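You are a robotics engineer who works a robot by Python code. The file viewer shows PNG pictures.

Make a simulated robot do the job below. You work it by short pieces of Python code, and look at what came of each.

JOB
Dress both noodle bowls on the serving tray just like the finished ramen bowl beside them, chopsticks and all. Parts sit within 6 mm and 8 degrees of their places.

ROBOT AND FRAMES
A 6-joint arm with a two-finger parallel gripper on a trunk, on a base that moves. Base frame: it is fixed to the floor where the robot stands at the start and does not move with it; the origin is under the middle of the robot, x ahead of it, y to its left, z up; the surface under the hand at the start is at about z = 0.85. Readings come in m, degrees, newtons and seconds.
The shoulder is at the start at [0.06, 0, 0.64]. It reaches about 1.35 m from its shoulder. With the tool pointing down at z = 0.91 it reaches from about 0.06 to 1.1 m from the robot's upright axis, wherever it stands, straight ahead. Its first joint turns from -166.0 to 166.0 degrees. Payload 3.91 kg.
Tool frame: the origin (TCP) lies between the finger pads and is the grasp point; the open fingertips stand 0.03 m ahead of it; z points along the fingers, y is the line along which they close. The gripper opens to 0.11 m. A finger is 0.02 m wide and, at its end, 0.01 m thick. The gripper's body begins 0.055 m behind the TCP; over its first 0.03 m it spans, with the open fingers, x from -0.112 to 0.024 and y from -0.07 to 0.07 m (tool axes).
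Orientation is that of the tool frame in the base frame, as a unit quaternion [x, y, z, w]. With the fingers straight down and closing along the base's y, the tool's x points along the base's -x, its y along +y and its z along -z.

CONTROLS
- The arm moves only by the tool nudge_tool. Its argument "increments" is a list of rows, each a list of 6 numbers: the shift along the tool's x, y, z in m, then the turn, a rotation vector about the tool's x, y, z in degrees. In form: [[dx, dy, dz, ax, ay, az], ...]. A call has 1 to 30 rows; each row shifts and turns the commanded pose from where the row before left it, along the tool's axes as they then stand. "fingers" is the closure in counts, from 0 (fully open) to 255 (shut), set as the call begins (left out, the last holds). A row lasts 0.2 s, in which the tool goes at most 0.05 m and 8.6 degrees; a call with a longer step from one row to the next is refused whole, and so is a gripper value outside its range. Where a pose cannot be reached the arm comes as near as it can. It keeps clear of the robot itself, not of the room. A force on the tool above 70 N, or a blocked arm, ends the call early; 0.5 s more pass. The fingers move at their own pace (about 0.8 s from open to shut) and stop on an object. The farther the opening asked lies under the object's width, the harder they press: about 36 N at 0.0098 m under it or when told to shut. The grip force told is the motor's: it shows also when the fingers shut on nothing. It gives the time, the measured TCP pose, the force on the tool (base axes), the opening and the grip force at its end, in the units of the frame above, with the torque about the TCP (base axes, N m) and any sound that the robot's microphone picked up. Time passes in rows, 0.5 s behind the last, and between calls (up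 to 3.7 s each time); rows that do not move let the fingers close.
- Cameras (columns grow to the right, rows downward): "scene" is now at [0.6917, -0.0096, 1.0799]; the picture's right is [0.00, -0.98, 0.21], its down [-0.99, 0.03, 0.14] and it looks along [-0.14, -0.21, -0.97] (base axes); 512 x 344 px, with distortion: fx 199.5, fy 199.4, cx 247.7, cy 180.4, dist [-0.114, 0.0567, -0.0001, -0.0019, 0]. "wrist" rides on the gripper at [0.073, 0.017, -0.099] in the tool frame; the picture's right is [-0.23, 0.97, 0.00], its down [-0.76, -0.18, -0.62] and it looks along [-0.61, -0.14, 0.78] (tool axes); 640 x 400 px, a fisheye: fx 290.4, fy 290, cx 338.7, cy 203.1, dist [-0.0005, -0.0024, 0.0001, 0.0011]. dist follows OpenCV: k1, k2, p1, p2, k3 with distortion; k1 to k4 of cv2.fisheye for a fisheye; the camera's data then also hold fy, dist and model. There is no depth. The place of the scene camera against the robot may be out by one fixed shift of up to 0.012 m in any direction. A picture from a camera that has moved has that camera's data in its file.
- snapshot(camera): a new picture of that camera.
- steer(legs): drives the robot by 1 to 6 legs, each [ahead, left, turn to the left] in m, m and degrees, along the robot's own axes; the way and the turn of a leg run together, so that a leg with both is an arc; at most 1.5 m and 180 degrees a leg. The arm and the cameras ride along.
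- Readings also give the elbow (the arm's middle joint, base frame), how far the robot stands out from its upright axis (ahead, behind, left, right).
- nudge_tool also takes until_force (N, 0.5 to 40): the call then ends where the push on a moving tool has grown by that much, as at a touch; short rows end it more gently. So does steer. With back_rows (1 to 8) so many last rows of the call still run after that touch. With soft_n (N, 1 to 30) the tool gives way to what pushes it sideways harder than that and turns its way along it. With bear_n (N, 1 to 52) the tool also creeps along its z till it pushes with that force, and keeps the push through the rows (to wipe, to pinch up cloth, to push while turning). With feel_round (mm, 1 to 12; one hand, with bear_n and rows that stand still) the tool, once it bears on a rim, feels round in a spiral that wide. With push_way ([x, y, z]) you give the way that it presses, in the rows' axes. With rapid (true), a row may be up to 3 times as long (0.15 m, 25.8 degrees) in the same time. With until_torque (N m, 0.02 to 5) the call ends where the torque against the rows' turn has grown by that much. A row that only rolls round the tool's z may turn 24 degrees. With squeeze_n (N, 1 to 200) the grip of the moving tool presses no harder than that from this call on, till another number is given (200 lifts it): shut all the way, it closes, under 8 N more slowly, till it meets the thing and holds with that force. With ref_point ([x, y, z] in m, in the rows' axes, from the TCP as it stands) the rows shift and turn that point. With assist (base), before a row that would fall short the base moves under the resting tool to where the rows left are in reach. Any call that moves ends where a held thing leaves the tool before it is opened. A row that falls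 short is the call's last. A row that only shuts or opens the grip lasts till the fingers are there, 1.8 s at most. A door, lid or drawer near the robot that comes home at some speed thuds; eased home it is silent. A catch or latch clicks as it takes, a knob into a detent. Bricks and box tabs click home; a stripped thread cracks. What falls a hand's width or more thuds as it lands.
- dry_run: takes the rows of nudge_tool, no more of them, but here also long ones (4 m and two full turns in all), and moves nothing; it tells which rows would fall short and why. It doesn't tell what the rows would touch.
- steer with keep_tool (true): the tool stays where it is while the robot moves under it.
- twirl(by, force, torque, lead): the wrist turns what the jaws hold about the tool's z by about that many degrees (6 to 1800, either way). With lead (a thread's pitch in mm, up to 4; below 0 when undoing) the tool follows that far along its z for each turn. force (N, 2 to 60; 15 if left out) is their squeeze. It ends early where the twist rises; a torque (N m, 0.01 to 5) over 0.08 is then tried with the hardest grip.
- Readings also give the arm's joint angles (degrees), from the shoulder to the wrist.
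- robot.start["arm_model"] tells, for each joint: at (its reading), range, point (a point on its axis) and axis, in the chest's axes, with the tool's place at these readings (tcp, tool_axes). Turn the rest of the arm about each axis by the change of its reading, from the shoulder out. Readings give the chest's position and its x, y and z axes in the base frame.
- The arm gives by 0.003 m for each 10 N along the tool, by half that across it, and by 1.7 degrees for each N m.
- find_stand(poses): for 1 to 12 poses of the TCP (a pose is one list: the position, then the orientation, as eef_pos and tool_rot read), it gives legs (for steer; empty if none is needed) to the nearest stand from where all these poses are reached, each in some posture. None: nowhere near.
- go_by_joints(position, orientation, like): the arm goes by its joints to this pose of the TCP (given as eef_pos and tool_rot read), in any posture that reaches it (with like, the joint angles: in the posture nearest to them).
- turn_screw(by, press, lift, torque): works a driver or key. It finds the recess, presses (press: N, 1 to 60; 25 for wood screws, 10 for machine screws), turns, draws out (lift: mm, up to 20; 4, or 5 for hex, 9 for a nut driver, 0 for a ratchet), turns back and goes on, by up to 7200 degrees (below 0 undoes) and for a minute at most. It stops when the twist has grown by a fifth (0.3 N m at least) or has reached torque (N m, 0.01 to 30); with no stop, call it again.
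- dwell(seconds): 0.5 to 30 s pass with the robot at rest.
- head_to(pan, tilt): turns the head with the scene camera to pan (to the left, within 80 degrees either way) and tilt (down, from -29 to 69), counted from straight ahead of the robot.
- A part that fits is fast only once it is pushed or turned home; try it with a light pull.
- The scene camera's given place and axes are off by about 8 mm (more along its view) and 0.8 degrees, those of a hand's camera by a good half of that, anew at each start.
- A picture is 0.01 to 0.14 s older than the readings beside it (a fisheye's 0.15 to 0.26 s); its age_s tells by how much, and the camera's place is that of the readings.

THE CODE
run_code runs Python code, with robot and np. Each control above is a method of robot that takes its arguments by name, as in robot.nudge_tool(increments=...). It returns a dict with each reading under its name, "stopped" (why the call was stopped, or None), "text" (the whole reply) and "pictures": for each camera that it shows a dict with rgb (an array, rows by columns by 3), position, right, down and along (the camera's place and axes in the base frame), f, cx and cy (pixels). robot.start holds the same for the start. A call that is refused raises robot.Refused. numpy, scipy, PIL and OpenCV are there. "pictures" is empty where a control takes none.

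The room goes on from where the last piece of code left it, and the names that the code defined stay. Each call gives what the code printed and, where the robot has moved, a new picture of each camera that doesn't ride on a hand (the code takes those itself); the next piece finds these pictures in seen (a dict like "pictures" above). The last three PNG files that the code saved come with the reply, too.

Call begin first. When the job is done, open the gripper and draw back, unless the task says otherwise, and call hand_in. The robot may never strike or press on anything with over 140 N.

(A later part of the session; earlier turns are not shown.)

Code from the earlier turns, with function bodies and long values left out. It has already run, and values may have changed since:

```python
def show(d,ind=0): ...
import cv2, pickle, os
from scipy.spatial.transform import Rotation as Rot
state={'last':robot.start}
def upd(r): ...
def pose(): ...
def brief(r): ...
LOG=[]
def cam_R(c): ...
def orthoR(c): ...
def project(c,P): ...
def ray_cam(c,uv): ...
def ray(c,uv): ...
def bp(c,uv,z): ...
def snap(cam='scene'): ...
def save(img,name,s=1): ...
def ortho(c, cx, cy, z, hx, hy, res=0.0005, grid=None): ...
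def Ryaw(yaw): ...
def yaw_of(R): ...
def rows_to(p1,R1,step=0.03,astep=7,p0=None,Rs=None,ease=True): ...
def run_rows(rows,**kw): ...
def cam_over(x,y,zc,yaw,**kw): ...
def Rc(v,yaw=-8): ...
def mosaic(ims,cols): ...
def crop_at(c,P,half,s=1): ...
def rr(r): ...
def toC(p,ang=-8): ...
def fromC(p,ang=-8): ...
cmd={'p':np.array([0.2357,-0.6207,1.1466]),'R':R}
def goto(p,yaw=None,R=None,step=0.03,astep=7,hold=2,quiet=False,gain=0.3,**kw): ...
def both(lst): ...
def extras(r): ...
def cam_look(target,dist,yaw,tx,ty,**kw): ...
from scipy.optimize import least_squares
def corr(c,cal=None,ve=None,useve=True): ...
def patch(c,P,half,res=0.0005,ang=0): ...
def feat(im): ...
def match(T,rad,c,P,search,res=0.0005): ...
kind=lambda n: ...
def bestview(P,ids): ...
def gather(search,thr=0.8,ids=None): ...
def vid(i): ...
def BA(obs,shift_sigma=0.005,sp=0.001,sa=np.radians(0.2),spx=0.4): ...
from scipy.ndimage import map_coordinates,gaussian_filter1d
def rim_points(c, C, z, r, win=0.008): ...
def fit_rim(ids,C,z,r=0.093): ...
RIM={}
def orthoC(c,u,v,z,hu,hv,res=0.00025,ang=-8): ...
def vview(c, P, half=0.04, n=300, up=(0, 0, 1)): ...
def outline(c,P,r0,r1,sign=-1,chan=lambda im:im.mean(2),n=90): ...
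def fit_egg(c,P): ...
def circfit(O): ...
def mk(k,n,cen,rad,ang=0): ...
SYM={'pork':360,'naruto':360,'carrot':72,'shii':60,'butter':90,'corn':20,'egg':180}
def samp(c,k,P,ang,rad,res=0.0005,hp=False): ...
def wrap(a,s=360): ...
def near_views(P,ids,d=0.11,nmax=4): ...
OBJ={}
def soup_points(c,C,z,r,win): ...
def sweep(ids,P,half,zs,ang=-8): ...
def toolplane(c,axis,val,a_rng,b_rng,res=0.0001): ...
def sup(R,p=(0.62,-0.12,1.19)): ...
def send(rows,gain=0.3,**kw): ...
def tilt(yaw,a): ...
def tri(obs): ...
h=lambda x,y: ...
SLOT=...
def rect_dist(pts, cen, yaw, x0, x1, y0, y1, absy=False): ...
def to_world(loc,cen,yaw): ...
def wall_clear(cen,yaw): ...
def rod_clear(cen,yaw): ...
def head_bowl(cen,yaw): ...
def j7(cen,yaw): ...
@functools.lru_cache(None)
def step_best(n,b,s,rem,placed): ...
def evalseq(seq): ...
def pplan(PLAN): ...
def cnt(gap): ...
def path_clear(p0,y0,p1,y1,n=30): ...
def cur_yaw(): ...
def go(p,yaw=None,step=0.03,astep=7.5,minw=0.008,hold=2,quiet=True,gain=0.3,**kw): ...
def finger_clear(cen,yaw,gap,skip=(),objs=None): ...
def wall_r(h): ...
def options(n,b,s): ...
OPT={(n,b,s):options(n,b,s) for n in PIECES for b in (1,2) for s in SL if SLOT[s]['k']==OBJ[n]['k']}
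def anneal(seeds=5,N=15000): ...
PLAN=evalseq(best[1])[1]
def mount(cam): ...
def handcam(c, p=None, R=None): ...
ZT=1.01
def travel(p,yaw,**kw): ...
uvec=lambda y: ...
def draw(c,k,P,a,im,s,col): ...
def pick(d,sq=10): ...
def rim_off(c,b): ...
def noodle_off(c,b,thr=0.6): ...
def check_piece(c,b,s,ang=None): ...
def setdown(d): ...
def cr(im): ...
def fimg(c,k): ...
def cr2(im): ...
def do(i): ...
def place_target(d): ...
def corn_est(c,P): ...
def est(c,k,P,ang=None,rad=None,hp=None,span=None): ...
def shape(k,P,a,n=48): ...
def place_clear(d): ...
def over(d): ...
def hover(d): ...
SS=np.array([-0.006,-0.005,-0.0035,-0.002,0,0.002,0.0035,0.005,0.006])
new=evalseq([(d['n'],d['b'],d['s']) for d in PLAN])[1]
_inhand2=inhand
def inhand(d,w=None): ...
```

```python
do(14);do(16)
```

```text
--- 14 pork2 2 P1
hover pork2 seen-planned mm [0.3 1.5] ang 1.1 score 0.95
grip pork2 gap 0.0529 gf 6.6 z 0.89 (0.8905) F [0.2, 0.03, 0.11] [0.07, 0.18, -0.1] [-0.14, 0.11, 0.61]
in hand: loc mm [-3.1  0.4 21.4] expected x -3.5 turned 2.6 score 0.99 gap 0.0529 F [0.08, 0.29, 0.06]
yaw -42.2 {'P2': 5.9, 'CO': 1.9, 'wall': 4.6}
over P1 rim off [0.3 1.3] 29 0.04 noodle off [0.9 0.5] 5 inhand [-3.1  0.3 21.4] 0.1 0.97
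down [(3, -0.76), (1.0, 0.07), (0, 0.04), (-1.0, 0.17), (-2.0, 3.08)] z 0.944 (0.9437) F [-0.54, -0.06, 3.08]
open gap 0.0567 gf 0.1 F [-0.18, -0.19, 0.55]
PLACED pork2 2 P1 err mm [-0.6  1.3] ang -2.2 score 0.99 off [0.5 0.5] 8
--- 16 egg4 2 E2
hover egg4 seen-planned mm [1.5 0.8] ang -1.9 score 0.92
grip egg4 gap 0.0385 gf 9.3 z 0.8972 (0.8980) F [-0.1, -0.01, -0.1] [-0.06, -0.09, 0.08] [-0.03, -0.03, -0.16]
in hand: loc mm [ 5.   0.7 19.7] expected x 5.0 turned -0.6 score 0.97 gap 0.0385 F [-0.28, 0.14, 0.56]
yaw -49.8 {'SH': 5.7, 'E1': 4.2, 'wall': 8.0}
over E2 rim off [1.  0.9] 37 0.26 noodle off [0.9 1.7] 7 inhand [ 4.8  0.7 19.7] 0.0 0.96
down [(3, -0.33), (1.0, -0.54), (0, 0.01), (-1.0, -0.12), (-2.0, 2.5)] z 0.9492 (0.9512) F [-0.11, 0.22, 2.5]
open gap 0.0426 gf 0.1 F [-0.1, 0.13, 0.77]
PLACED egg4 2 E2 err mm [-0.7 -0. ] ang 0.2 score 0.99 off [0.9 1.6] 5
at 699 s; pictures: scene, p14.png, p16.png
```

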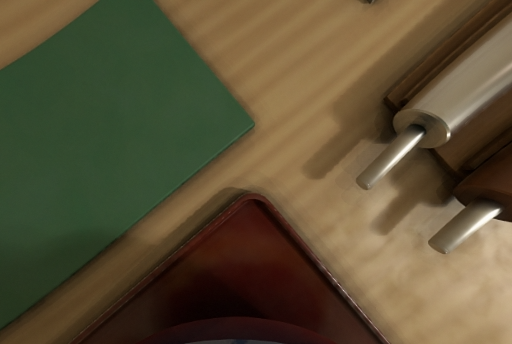

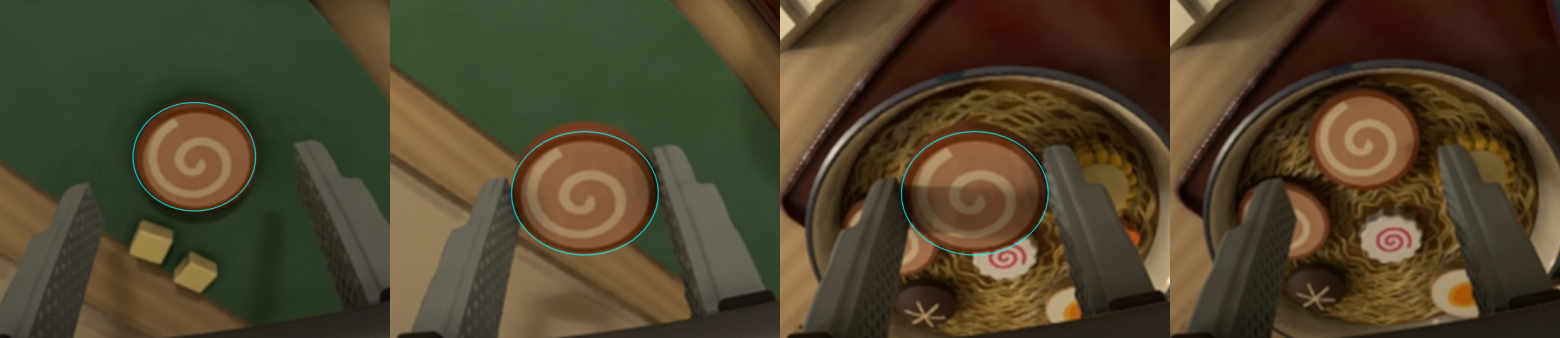

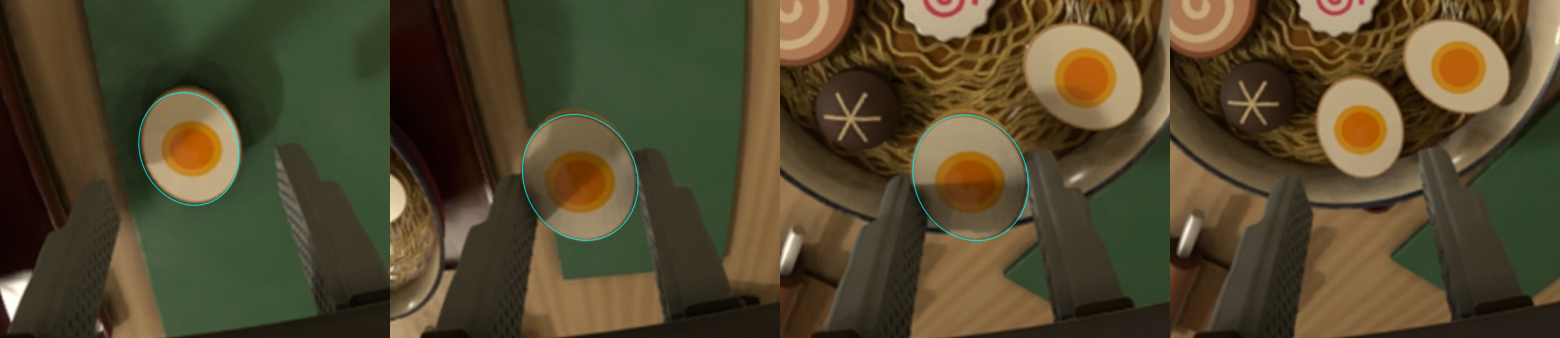

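```python
d=PLAN[15];a=hover(d);print(state['last']['mean force'])
w=LOG[-1];c=handcam(w);o=OBJ[d['n']]
def rect_view(c,P,ang,half=0.025,res=0.0001,gain=1.3,box=0.0095):
    im=np.clip(patch(c,P,half,res,ang)[0].astype(float)*gain,0,255).astype(np.uint8).copy();n=im.shape[0]//2;b=int(box/res)
    ov=im.copy();cv2.rectangle(ov,(n-b,n-b),(n+b,n+b),(0,255,255),1);return cv2.addWeighted(ov,0.6,im,0.4,0)
save(mosaic([cr(a),rect_view(c,d['seen'][0],d['Y'])],2),'w.png')
```

```text
hover butter1 seen-planned mm [0.9 1.6] ang 0.2 score 0.98
[0.43, 0.15, -0.3]
at 705 s; pictures: scene, w.png
```

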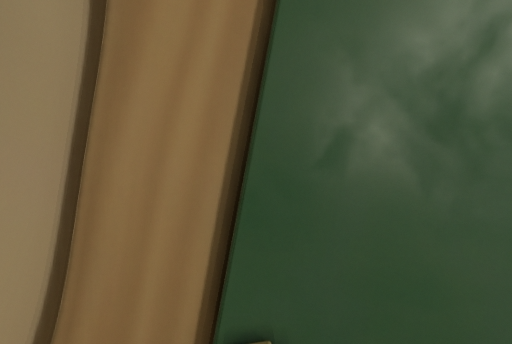

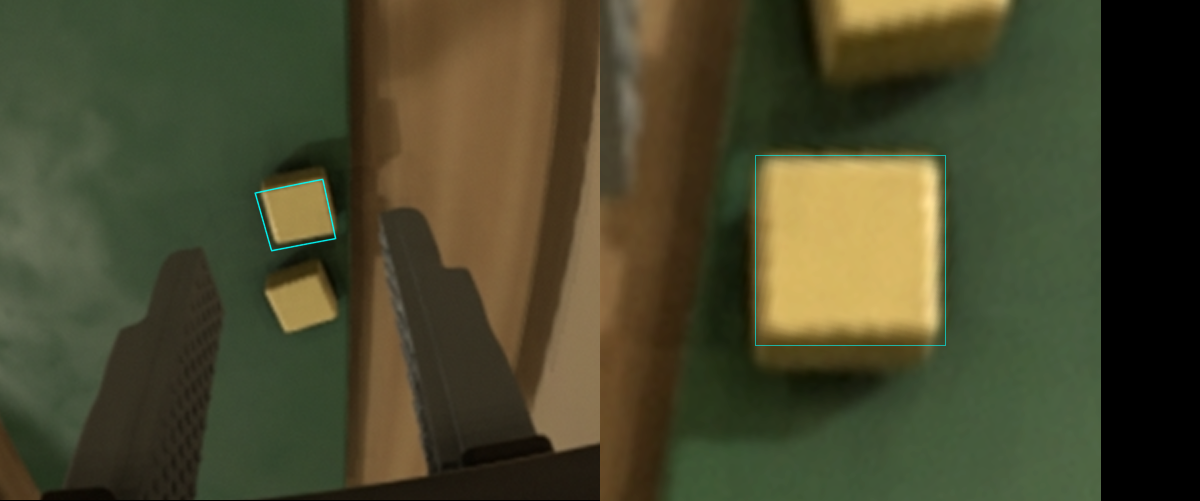

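```python
b=pick(d,sq=8);c=handcam(LOG[-1]);P=cmd['p']+cmd['R'].apply(d['loc'])
save(mosaic([cr(b),rect_view(c,P,cur_yaw(),gain=1.6)],2),'w.png')
```

```text
grip butter1 gap 0.0178 gf 9.8 z 0.8899 (0.8900) F [0.17, 0.15, -0.12] [-0.09, -0.02, -0.05] [-0.06, 0.11, -0.07]
in hand: loc mm [-7.7  1.4 20.6] expected x 0.0 turned -19.9 score 0.39 gap 0.0178 F [0.0, 0.19, 0.25]
at 715 s; pictures: scene, w.png
```

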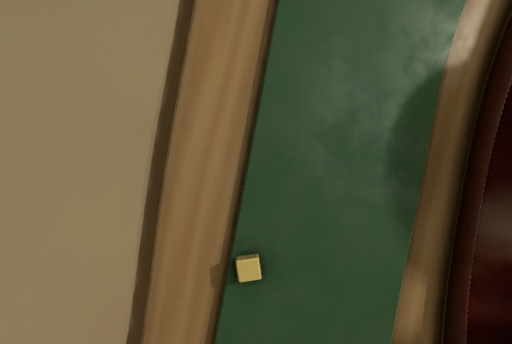

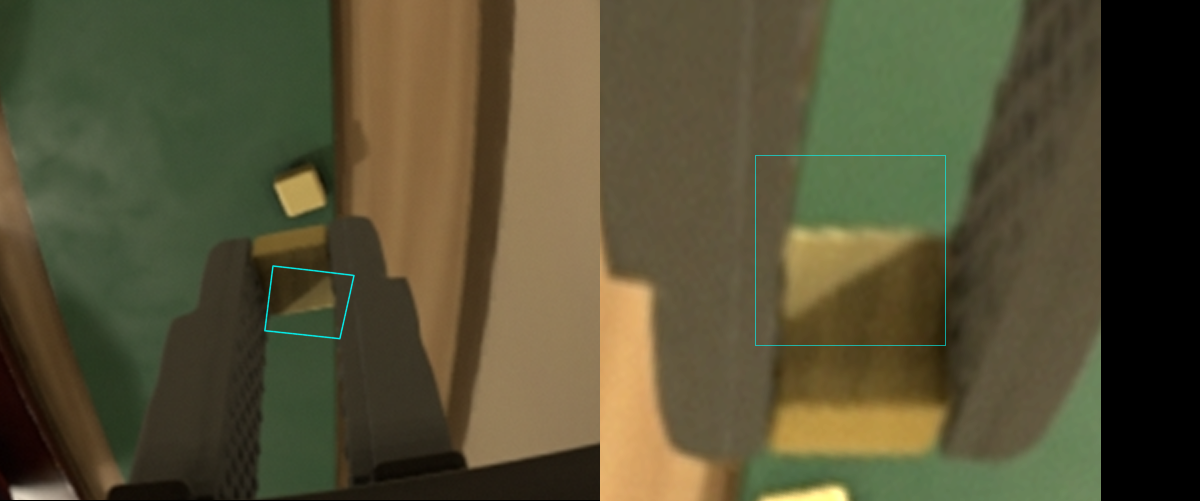

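```python
_inhand3=inhand
def inhand(d,w=None):
    o=OBJ[d['n']]
    if o['k']!='butter': return _inhand3(d,w)
    w=w or snap('wrist');c=handcam(w);y=cur_yaw();zt=d['zpick']-o['P'][2]
    xs=np.arange(-0.014,-0.005,0.0001);f=w['rgb'].astype(float);prs=[]
    for yy in np.linspace(-0.004,0.005,7):
        uv=project(c,cmd['p']+cmd['R'].apply(np.stack([xs,np.full_like(xs,yy),np.full_like(xs,zt)],-1)))
        prs.append(np.stack([map_coordinates(f[...,j],[uv[:,1],uv[:,0]],order=1) for j in range(3)],-1))
    pr=np.mean(prs,0);g=np.linalg.norm(gaussian_filter1d(pr,3,axis=0,order=1),axis=1);xe=xs[g.argmax()]
    loc=np.array([xe+0.009,0.0003,zt]) if 'loc_fix' not in d else d['loc_fix']
    return loc,o['a']-d['Y']-wrap(o['a']-d['Y'],90),0.95,cv2.resize(w['rgb'],None,fx=2,fy=2,interpolation=cv2.INTER_CUBIC)
d['loc'],d['da'],d['hsc'],_=inhand(d,LOG[-1]);print(d['loc']*1000,d['da']);d['loc_fix']=d['loc']
a=over(d)
c=handcam(LOG[-1]);Pc=np.r_[RIM[1][:2]+SLOT['CO']['d'],0.9312];print('corn seen',corn_est(c,Pc)[0]-Pc,corn_est(c,Pc)[1],d['off'])
save(cr(a),'w.png',1.5)
```

```text
[-0.9     0.3    20.6353] 90.0
yaw -98.5 {'CA': 7.2, 'CO': -2.4, 'P1': 6.5}
over BU rim off [0.7 1.7] 44 0.19 noodle off [0.6 0.7] 1 inhand [-0.9  0.3 20.6] 0.0 0.95
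corn seen [0.001  0.0014 0.    ] 0.75 [0.0005 0.0016]
at 720 s; pictures: scene, w.png
```

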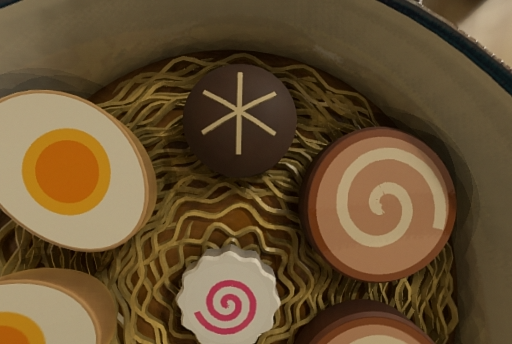

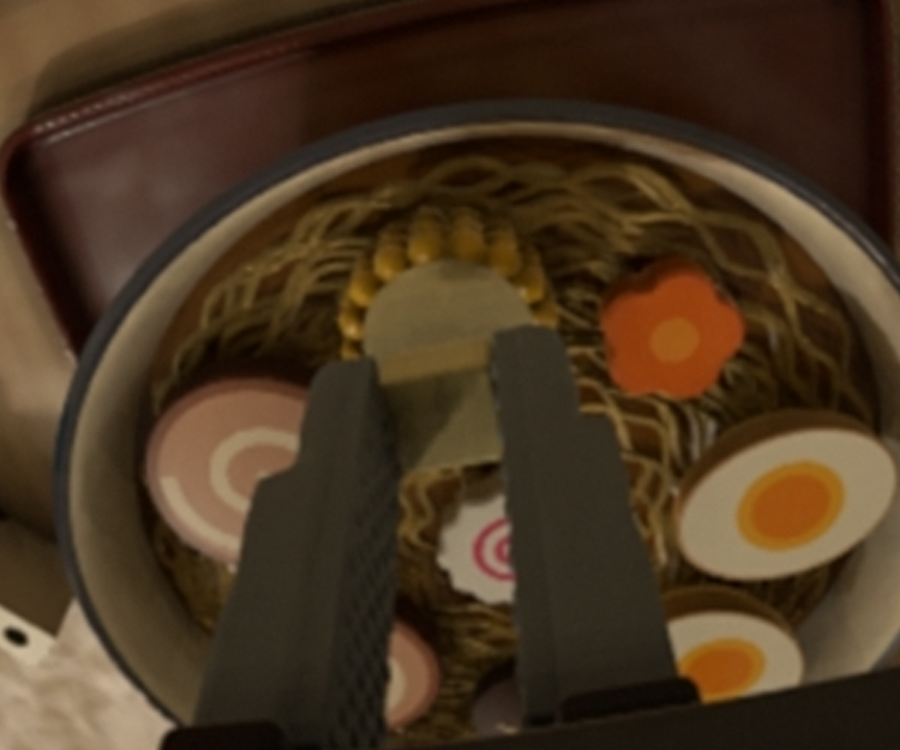

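```python
b=setdown(d);save(cr(b),'a.png',1.5)
d=PLAN[17];a=hover(d);c=handcam(LOG[-1]);print(state['last']['mean force'])
save(mosaic([cr(a),rect_view(c,d['seen'][0],d['Y'])],2),'w.png')
```

```text
down [(3, -0.39), (1.0, -0.15), (0, 0.09), (-1.0, -0.02), (-2.0, 2.54)] z 0.9594 (0.9619) F [0.21, 0.06, 2.54]
open gap 0.0216 gf 0.0 F [-0.01, 0.18, 1.05]
PLACED butter1 1 BU err mm [-0.5  0.4] ang 0.2 score 0.94 off [0.5 1.6] 0
hover butter2 seen-planned mm [0.6 1.6] ang 0.2 score 0.97
[0.33, 0.1, 0.23]
at 739 s; pictures: scene, a.png, w.png
```

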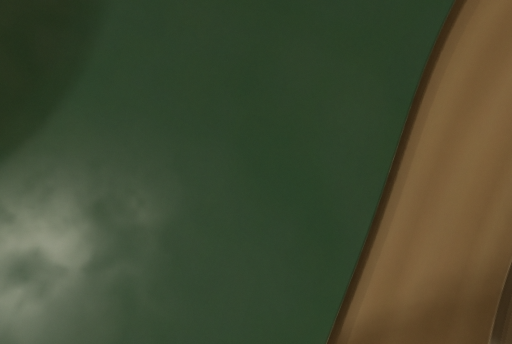

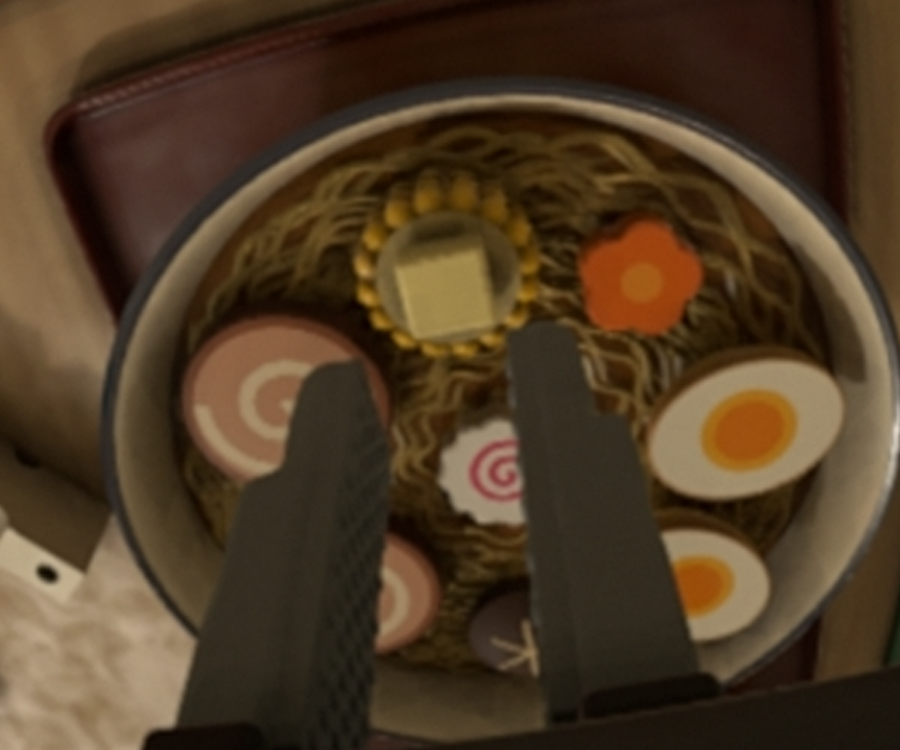

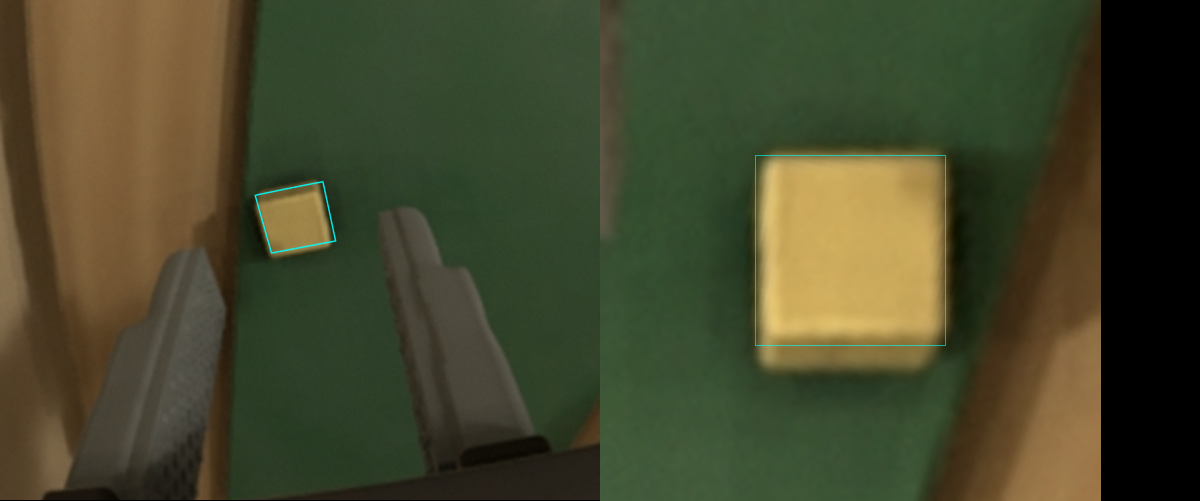

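```python
b=pick(d,sq=8);c=handcam(LOG[-1]);P=cmd['p']+cmd['R'].apply(d['loc']);v=rect_view(c,P,cur_yaw(),gain=1.6,box=0.009)
save(mosaic([cr(b),v],2),'a.png')
assert abs(d['loc'][0])<0.0025
d['loc_fix']=d['loc']
a=over(d);b=setdown(d);save(mosaic([cr(a),cr(b)],2),'b.png')
```

```text
grip butter2 gap 0.0174 gf 5.6 z 0.8887 (0.8900) F [0.07, 0.24, -0.41] [0.1, 0.02, -0.13] [0.09, -0.03, 0.22]
in hand: loc mm [ 0.4  0.3 20.5] expected x 0.0 turned 0.0 score 0.95 gap 0.0174 F [0.12, 0.38, 0.55]
yaw 81.5 {'CA': 6.6, 'CO': -2.0, 'P1': 6.9}
over BU rim off [1.5 2.1] 44 0.38 noodle off [0.7 1. ] 8 inhand [ 0.4  0.3 20.5] 0.0 0.95
down [(3, 0.06), (1.0, -0.13), (0, -0.1), (-1.0, -0.26), (-2.0, 0.78), (-3.0, 3.02)] z 0.959 (0.9619) F [0.05, -0.59, 3.02]
open gap 0.0207 gf 0.0 F [-0.21, -0.16, 1.9]
PLACED butter2 2 BU err mm [ 0.5 -0.6] ang 0.4 score 0.94 off [-0.8  1. ] 7
at 765 s; pictures: scene, a.png, b.png
```

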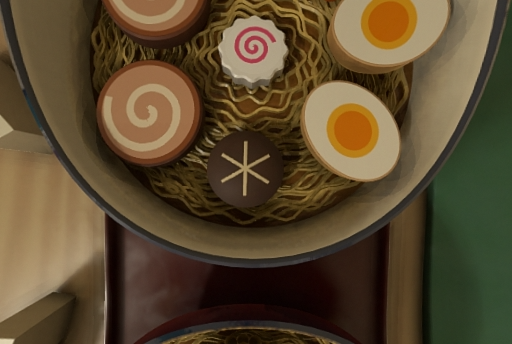

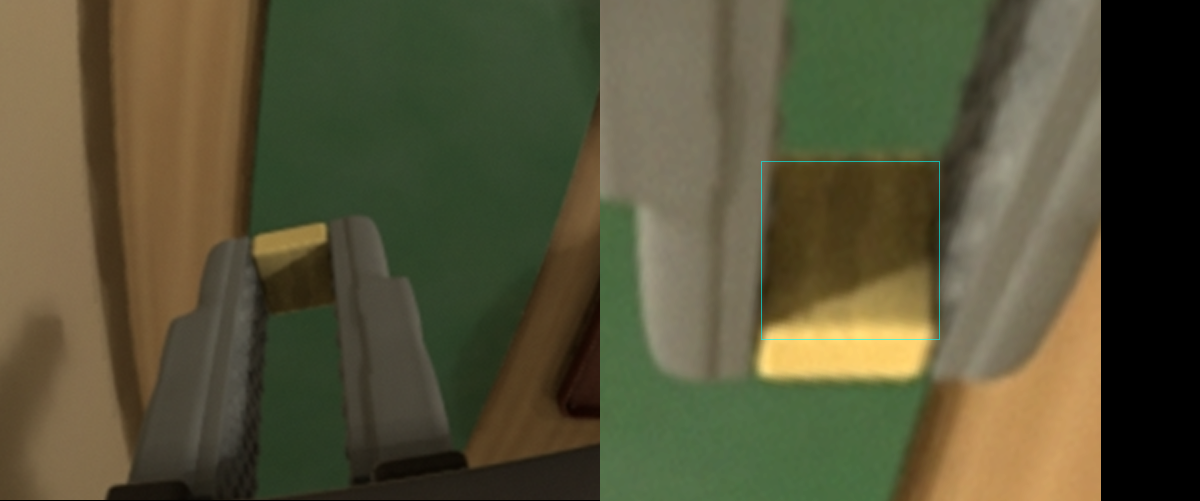

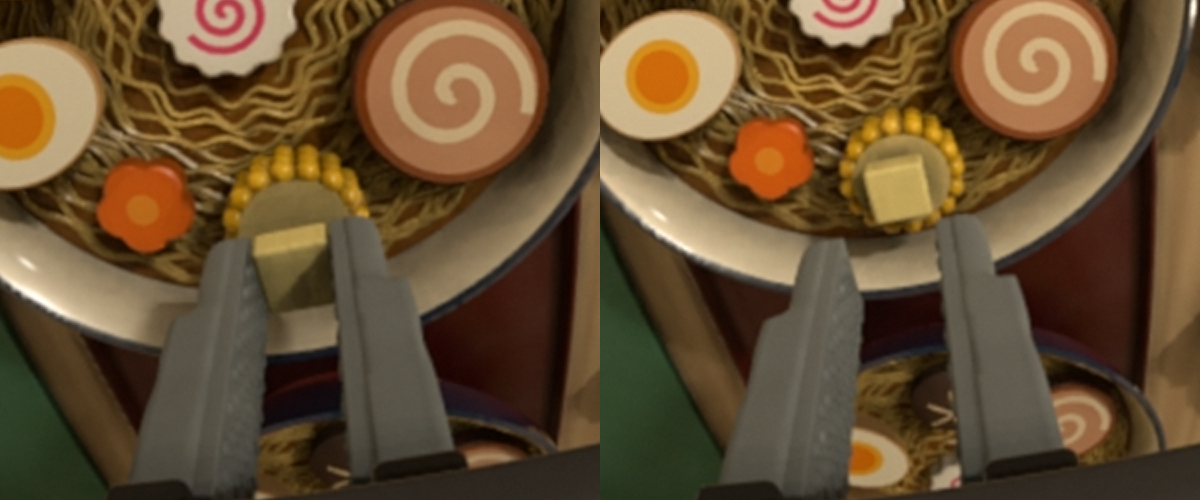

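```python
def cam_go(x,y,zc,yaw):
    off=Rot.from_euler('z',yaw,degrees=True).apply([0.1103,0,0.0183]);p=np.array([x,y,zc])-off
    if cmd['p'][2]<ZT-0.005: go([*cmd['p'][:2],ZT+0.02],hold=0)
    return go(p,yaw,hold=4)
ZTOP={'egg':0.009,'corn':0.0087,'shii':0.0067,'butter':0.0188}
def audit(c,b,rim=None,verbose=True):
    rim=RIM[b] if rim is None else rim;x=rim[:2].copy()
    for win in (0.006,0.003):
        p=rim_points(c,x,rim[2],rim[3],win)
        s=least_squares(lambda x:(np.linalg.norm(bp(c,p,rim[2])[:,:2]-x,axis=1)-rim[3])*1000,x,loss='cauchy',f_scale=0.5,x_scale=0.001);x=s.x
    out={}
    for s_,sl in SLOT.items():
        k=sl['k'];P0=np.r_[x+sl['d'],rim[2]-0.0117+ZTOP.get(k,0)]
        P,a,sc=est(c,k,P0,ang=sl['a'],rad={'pork':0.016,'butter':0.0115}.get(k))
        out[s_]=((P-P0)[:2]*1000,wrap(a-sl['a'],SYM[k]),sc)
    if verbose:
        print('bowl',b,'rim shift',((x-rim[:2])*1000).round(1),len(p))
        print('  '+' | '.join('%s (%.1f,%.1f) %.1f° %.2f'%(s_,*v[0],v[1],v[2]) for s_,v in out.items()))
    return out,x
audit(corr(LOG[26]),'m');audit(corr(LOG[10]),'m')
ims=[];views_A=[]
for b in (2,1):
    cam_go(RIM[b][0],RIM[b][1],1.085,-8);c=snap();views_A.append(c['id']);cc=corr(c,useve=False);o,x=audit(cc,b)
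    ims.append(orthoC(cc,*toC(x),0.927,0.115,0.115,0.00035))
save(mosaic(ims[::-1],2),'a.png')
```

```text
bowl m rim shift [-0.1  0.6] 79
  E1 (-0.3,-0.7) -0.0° 0.98 | E2 (-0.5,-0.0) -0.1° 0.98 | P1 (0.3,-0.8) -1.1° 0.95 | P2 (0.3,-0.3) -0.5° 0.91 | CA (-0.0,-0.8) -0.1° 0.99 | SH (0.2,0.1) -0.1° 0.96 | NA (0.2,-0.4) -0.8° 0.99 | BU (-0.7,-1.7) 0.6° 0.94 | CO (0.0,-0.9) 0.0° 1.00
bowl m rim shift [-0.2 -0.2] 79
  E1 (0.3,0.2) 0.1° 0.99 | E2 (-0.0,0.4) 0.0° 0.99 | P1 (-0.1,0.4) -0.8° 0.94 | P2 (-0.0,0.5) -2.7° 0.92 | CA (0.2,0.7) -1.5° 0.99 | SH (0.2,0.4) -0.2° 0.96 | NA (0.2,0.5) -1.2° 0.99 | BU (-0.5,-0.1) 0.2° 0.96 | CO (0.2,0.2) 0.0° 1.00
bowl 2 rim shift [-0.1 -0.1] 90
  E1 (-0.1,0.0) -1.4° 0.99 | E2 (-0.6,-0.2) 0.9° 0.99 | P1 (-0.3,0.7) -2.8° 0.99 | P2 (0.4,-0.5) -0.3° 0.99 | CA (0.5,0.6) 3.1° 0.98 | SH (-0.9,1.2) 0.2° 0.98 | NA (0.9,0.6) 2.0° 0.99 | BU (0.5,-0.5) 0.3° 0.93 | CO (-0.2,0.5) 0.0° 1.00
bowl 1 rim shift [-0.1 -0.2] 90
  E1 (0.4,-0.6) 0.6° 0.99 | E2 (-0.4,-0.4) 0.9° 0.99 | P1 (0.9,-1.1) 1.5° 0.99 | P2 (-0.4,0.0) -1.1° 0.99 | CA (0.9,0.1) 1.0° 0.98 | SH (-0.2,1.1) -0.4° 0.98 | NA (-0.2,0.7) -1.4° 0.99 | BU (-0.7,-0.8) 0.5° 0.95 | CO (0.0,-0.5) 0.0° 1.00
at 772 s; pictures: scene, a.png
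```

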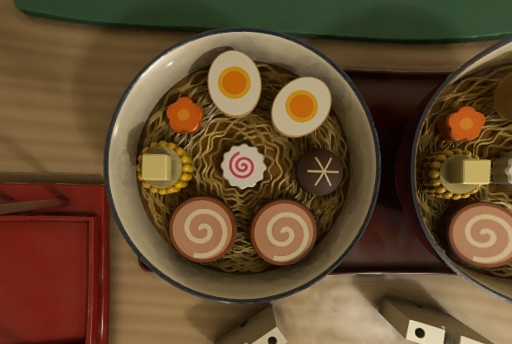

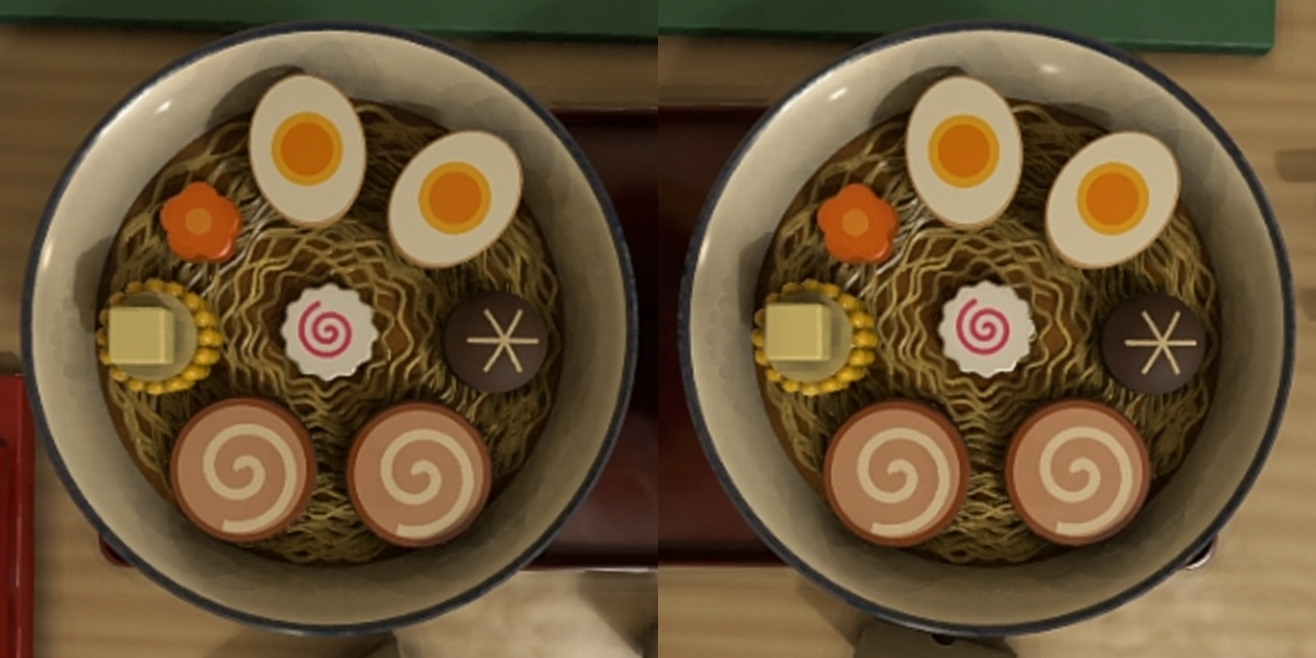

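```python
def gridC(c,u,v,z,hu,hv,res=0.0002,step=0.01):
    im=orthoC(c,u,v,z,hu,hv,res).copy();ov=im.copy()
    for a in np.arange(np.ceil((v-hv)/step)*step,v+hv,step):
        k=int(round((v+hv-a)/res));cv2.line(ov,(k,0),(k,im.shape[0]),(0,255,255),1)
        if round(a/step)%2==0: cv2.putText(ov,'%d'%round(a*1000),(k+2,12),0,0.4,(0,255,255),1)
    for a in np.arange(np.ceil((u-hu)/step)*step,u+hu,step):
        k=int(round((u+hu-a)/res));cv2.line(ov,(0,k),(im.shape[1],k),(0,255,255),1);cv2.putText(ov,'%d'%round(a*1000),(2,k-2),0,0.4,(0,255,255),1)
    return cv2.addWeighted(ov,0.45,im,0.55,0)
save(mosaic([gridC(corr(LOG[i]),0.35,-0.678,0.9345,0.02,0.125) for i in (14,16,18,26,13)],1),'a.png')
zs=np.arange(0.86,0.895,0.0005)
for q in ([0.302,0.268],[0.302,0.088],[0.302,0.053],[0.302,0.029],[0.302,-0.151]): print(q,sweep([82,83,84,85],fromC(q),0.005,zs))
```

```text
[0.302, 0.268] (0.8735, np.float32(0.85), 4)
[0.302, 0.088] (0.872, np.float32(0.86), 4)
[0.302, 0.053] (0.8725, np.float32(0.92), 4)
[0.302, 0.029] (0.8725, np.float32(0.92), 4)
[0.302, -0.151] (0.873, np.float32(0.9), 4)
at 772 s; pictures: a.png
```

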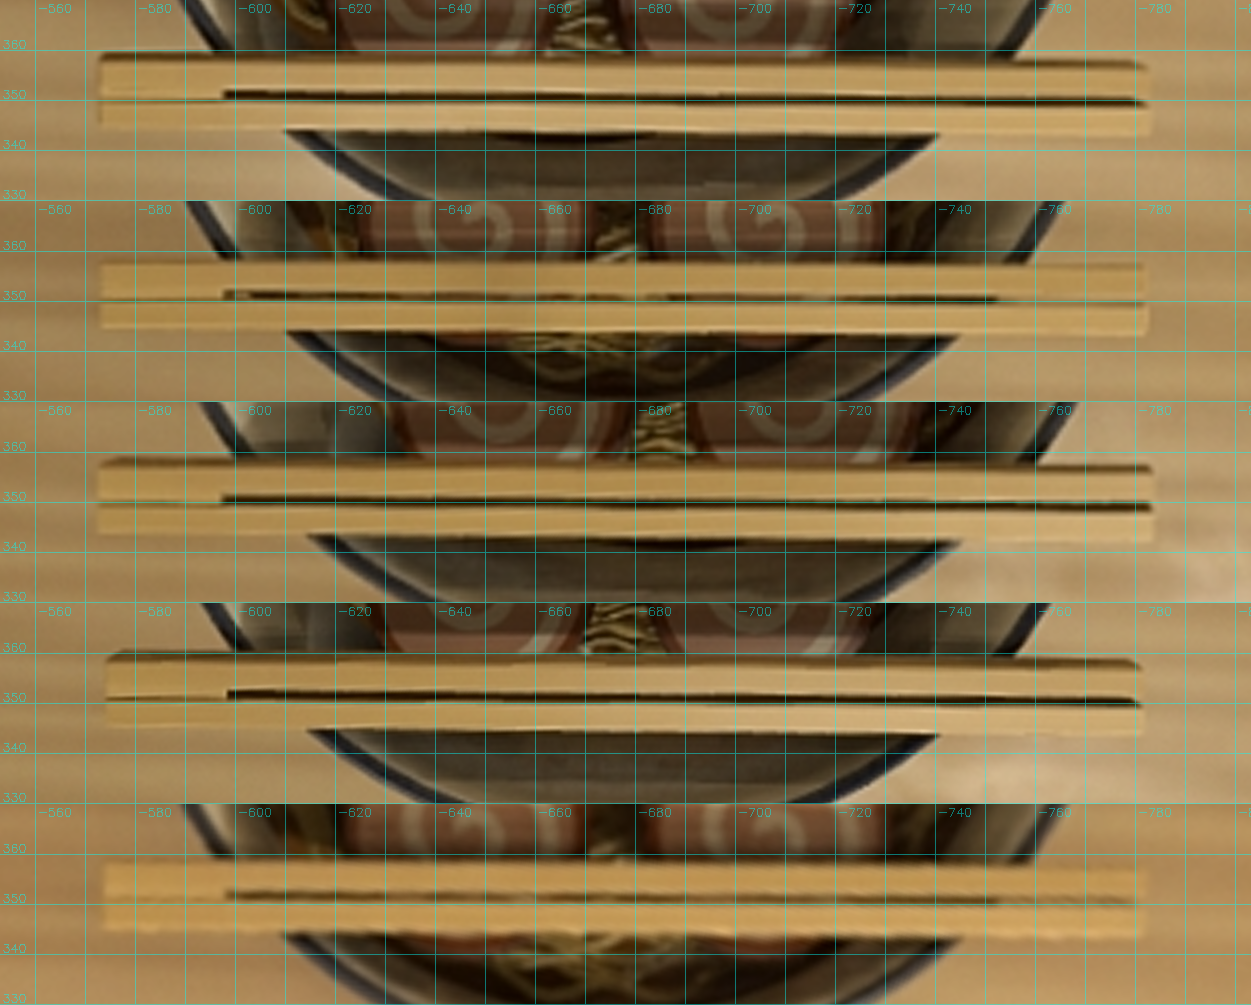

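```python
views_c2=[]
go(fromC([0.42,-0.05,1.07]),-98.3,fingers=cnt(0.035))
for v,z in ((0.06,1.07),(-0.049,1.0)):
    r=go(fromC([0.302,v,z]),-98.3,hold=4,quiet=False);print(r['joint angles'],r['elbow']);both(views_c2)
save(LOG[views_c2[0]],'s.png',2);save(LOG[views_c2[3]],'w.png',2)
```

```text
t 778.3 posC [0.3029 0.0601 1.069 ] yaw -98.3 res [ 0.9  0.  -1. ] F [-0.11, 0.23, -0.07] gap 0.0345 gf 0.0 
[-4.1, -33.6, 0.0, 116.3, 0.0, 97.1, 102.4] [-0.2311, -0.0214, 1.1597]
t 780.4 posC [ 0.3013 -0.0476  1.0002] yaw -98.3 res [-0.5  1.5  0.2] F [-0.14, -0.65, -0.12] gap 0.0345 gf 0.1 
[21.1, -34.6, 0.0, 124.1, -0.1, 90.4, 77.1] [-0.2177, 0.1073, 1.1513]
at 780 s; pictures: scene, s.png, w.png
```

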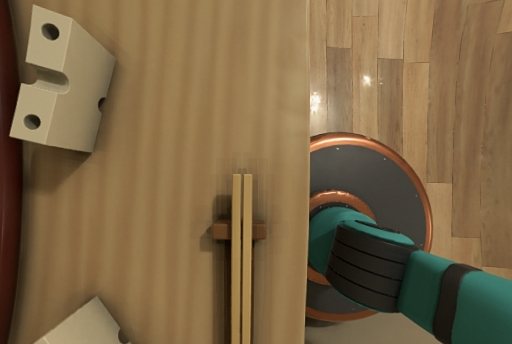

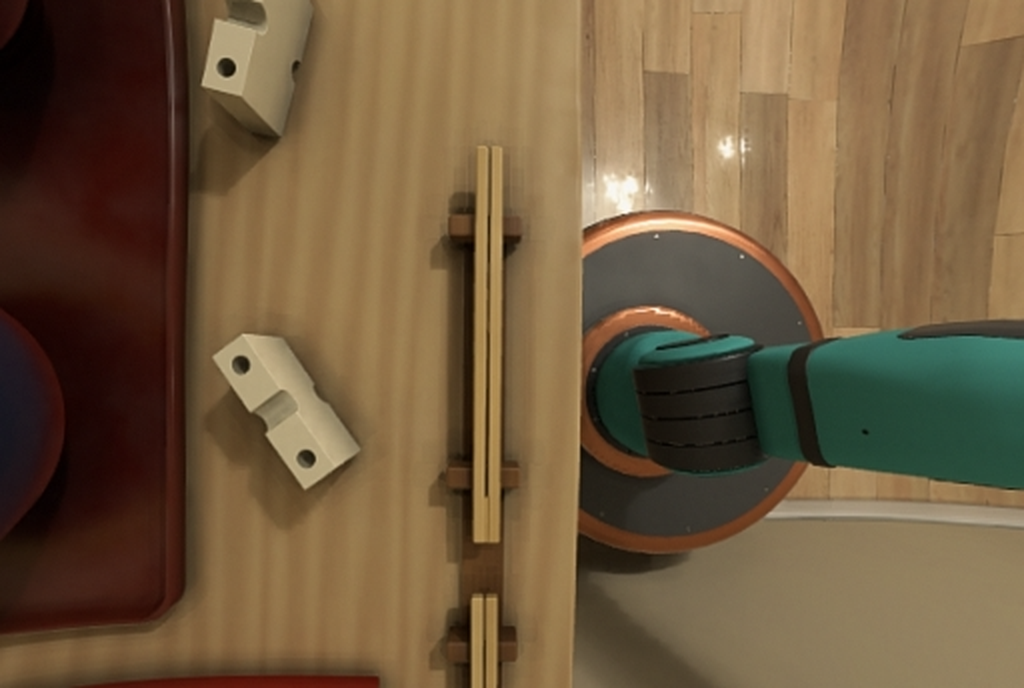

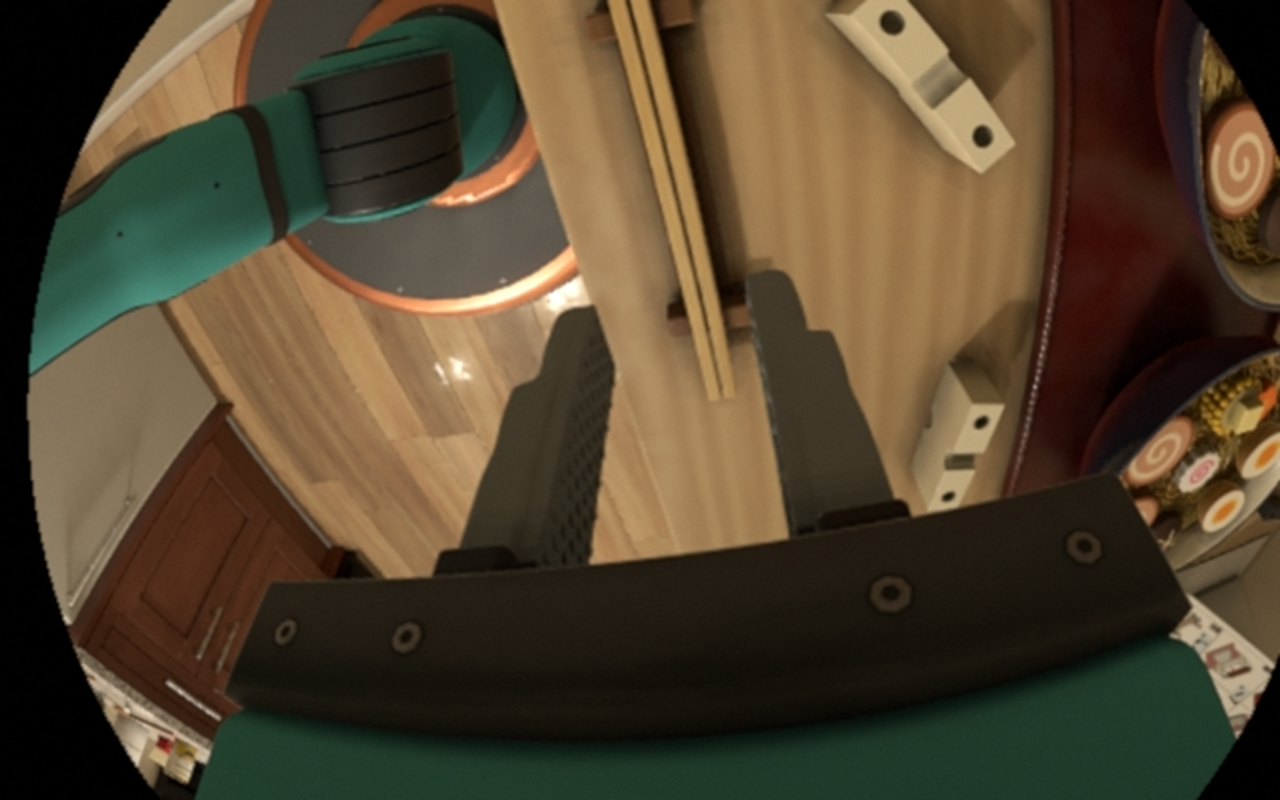

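```python
zs=np.arange(0.85,0.895,0.0005);ids=[82,83,84,85]+views_c2
for nm,q,h_ in (('tip',[0.302,-0.152],0.005),('slit',[0.302,0.029],0.005),('postA',[0.316,-0.109],0.006),('postB',[0.288,0.021],0.006),('strip',[0.302,0.07],0.008)): print(nm,sweep(ids,fromC(q),h_,zs))
save(mosaic([gridC(corr(LOG[i],useve=False),0.302,-0.045,0.873,0.025,0.125) for i in views_c2],1),'a.png')
```

```text
tip (0.873, np.float32(0.87), 8)
slit (0.8725, np.float32(0.92), 6)
postA (0.87, np.float32(0.79), 8)
postB (0.87, np.float32(0.71), 7)
strip (0.86, np.float32(0.81), 6)
at 780 s; pictures: a.png
```

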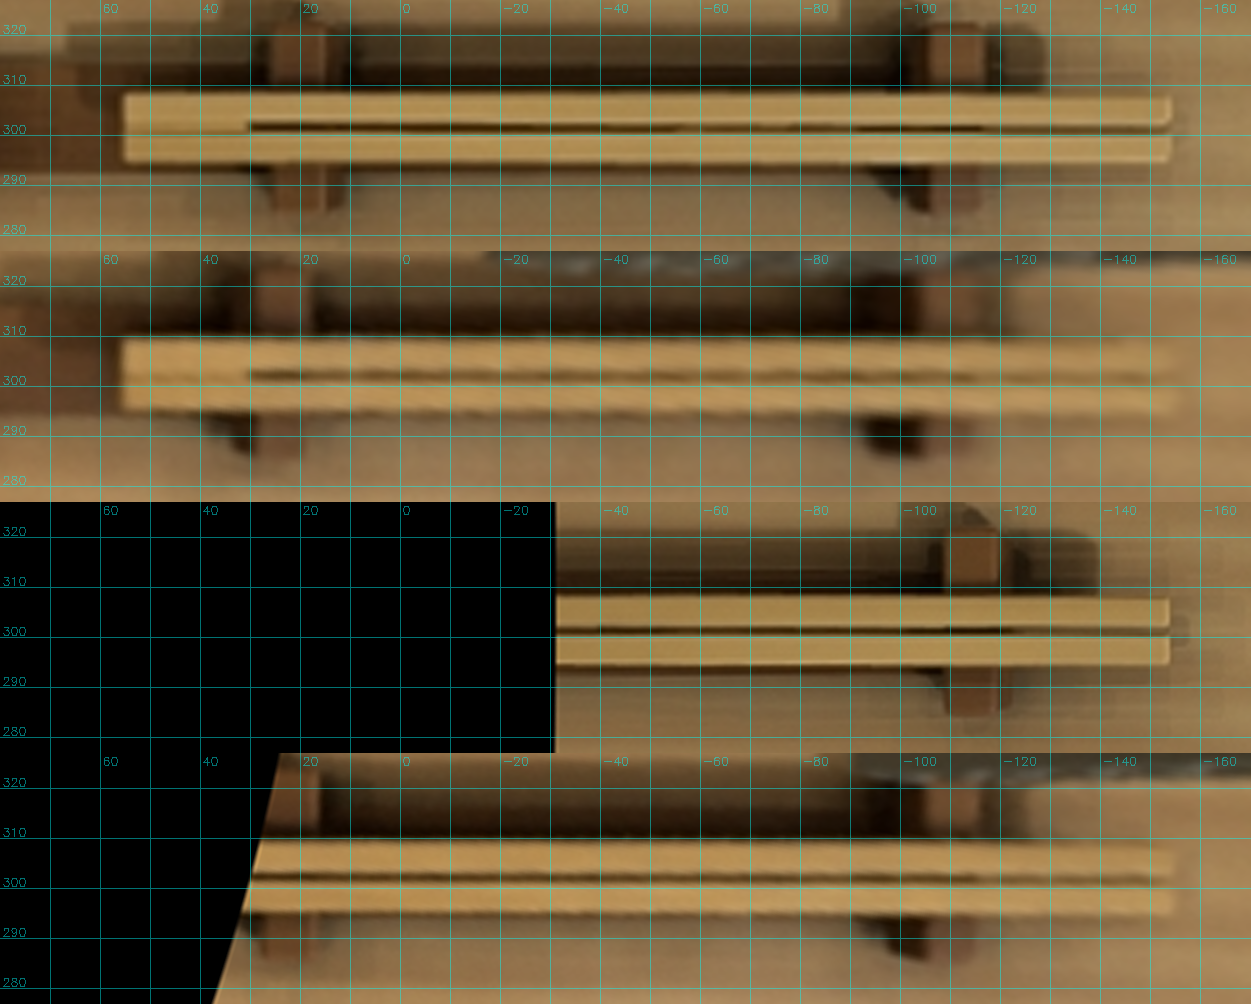

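```python
def chop_fit(c,u0,v0,z,vs,show=None):
    # centre line from the two outer edges at several stations along the pair
    f=c['rgb'].astype(float);g=f.mean(2);out=[]
    for dv in vs:
        us=np.arange(-0.012,0.012,0.0001);prs=[]
        for e in np.linspace(-0.003,0.003,7):
            uv=project(c,fromC(np.stack([u0+us,np.full_like(us,v0+dv+e),np.full_like(us,z)],-1)))
            prs.append(map_coordinates(g,[uv[:,1],uv[:,0]],order=1))
        d_=gaussian_filter1d(np.mean(prs,0),3,order=1)
        a=us[us<-0.0035][d_[us<-0.0035].argmax()];b=us[us>0.0035][d_[us>0.0035].argmin()]
        out.append((dv,round((a+b)/2*1000,1),round((b-a)*1000,1)))
    return out
CH={2:dict(u=0.3016,v=-0.0494,s=0.0),1:dict(u=0.3022,v=0.190,s=0.025)}
ch=CH[2];q=fromC([ch['u'],ch['v']-ch['s']])+[0.0003,0.0013]
r=go([*q,0.93],-98.15,step=0.02,hold=4,quiet=False,fingers=cnt(0.032))
w=snap('wrist');c=handcam(w);s_=snap('scene')
print(chop_fit(c,ch['u'],ch['v'],0.873,[0.05,0.03,0.0,-0.03,-0.05,-0.08]),toC(cmd['p']))
save(mosaic([gridC(c,0.302,-0.045,0.873,0.03,0.125),gridC(handcam(s_),0.302,-0.045,0.873,0.03,0.125)],1),'a.png');save(w,'w.png',2)
```

```text
t 782.3 posC [ 0.3034 -0.0471  0.9298] yaw -98.2 res [ 1.8  0.7 -0.2] F [-0.25, -0.14, -0.12] gap 0.0317 gf 0.0 
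[(0.05, np.float64(-0.2), np.float64(14.3)), (0.03, np.float64(-0.1), np.float64(14.3)), (0.0, np.float64(-0.2), np.float64(14.2)), (-0.03, np.float64(-0.3), np.float64(14.3)), (-0.05, np.float64(-0.5), np.float64(14.2)), (-0.08, np.float64(-0.9), np.float64(13.2))] [ 0.3022 -0.0478  0.9299]
at 782 s; pictures: scene, a.png, w.png
```

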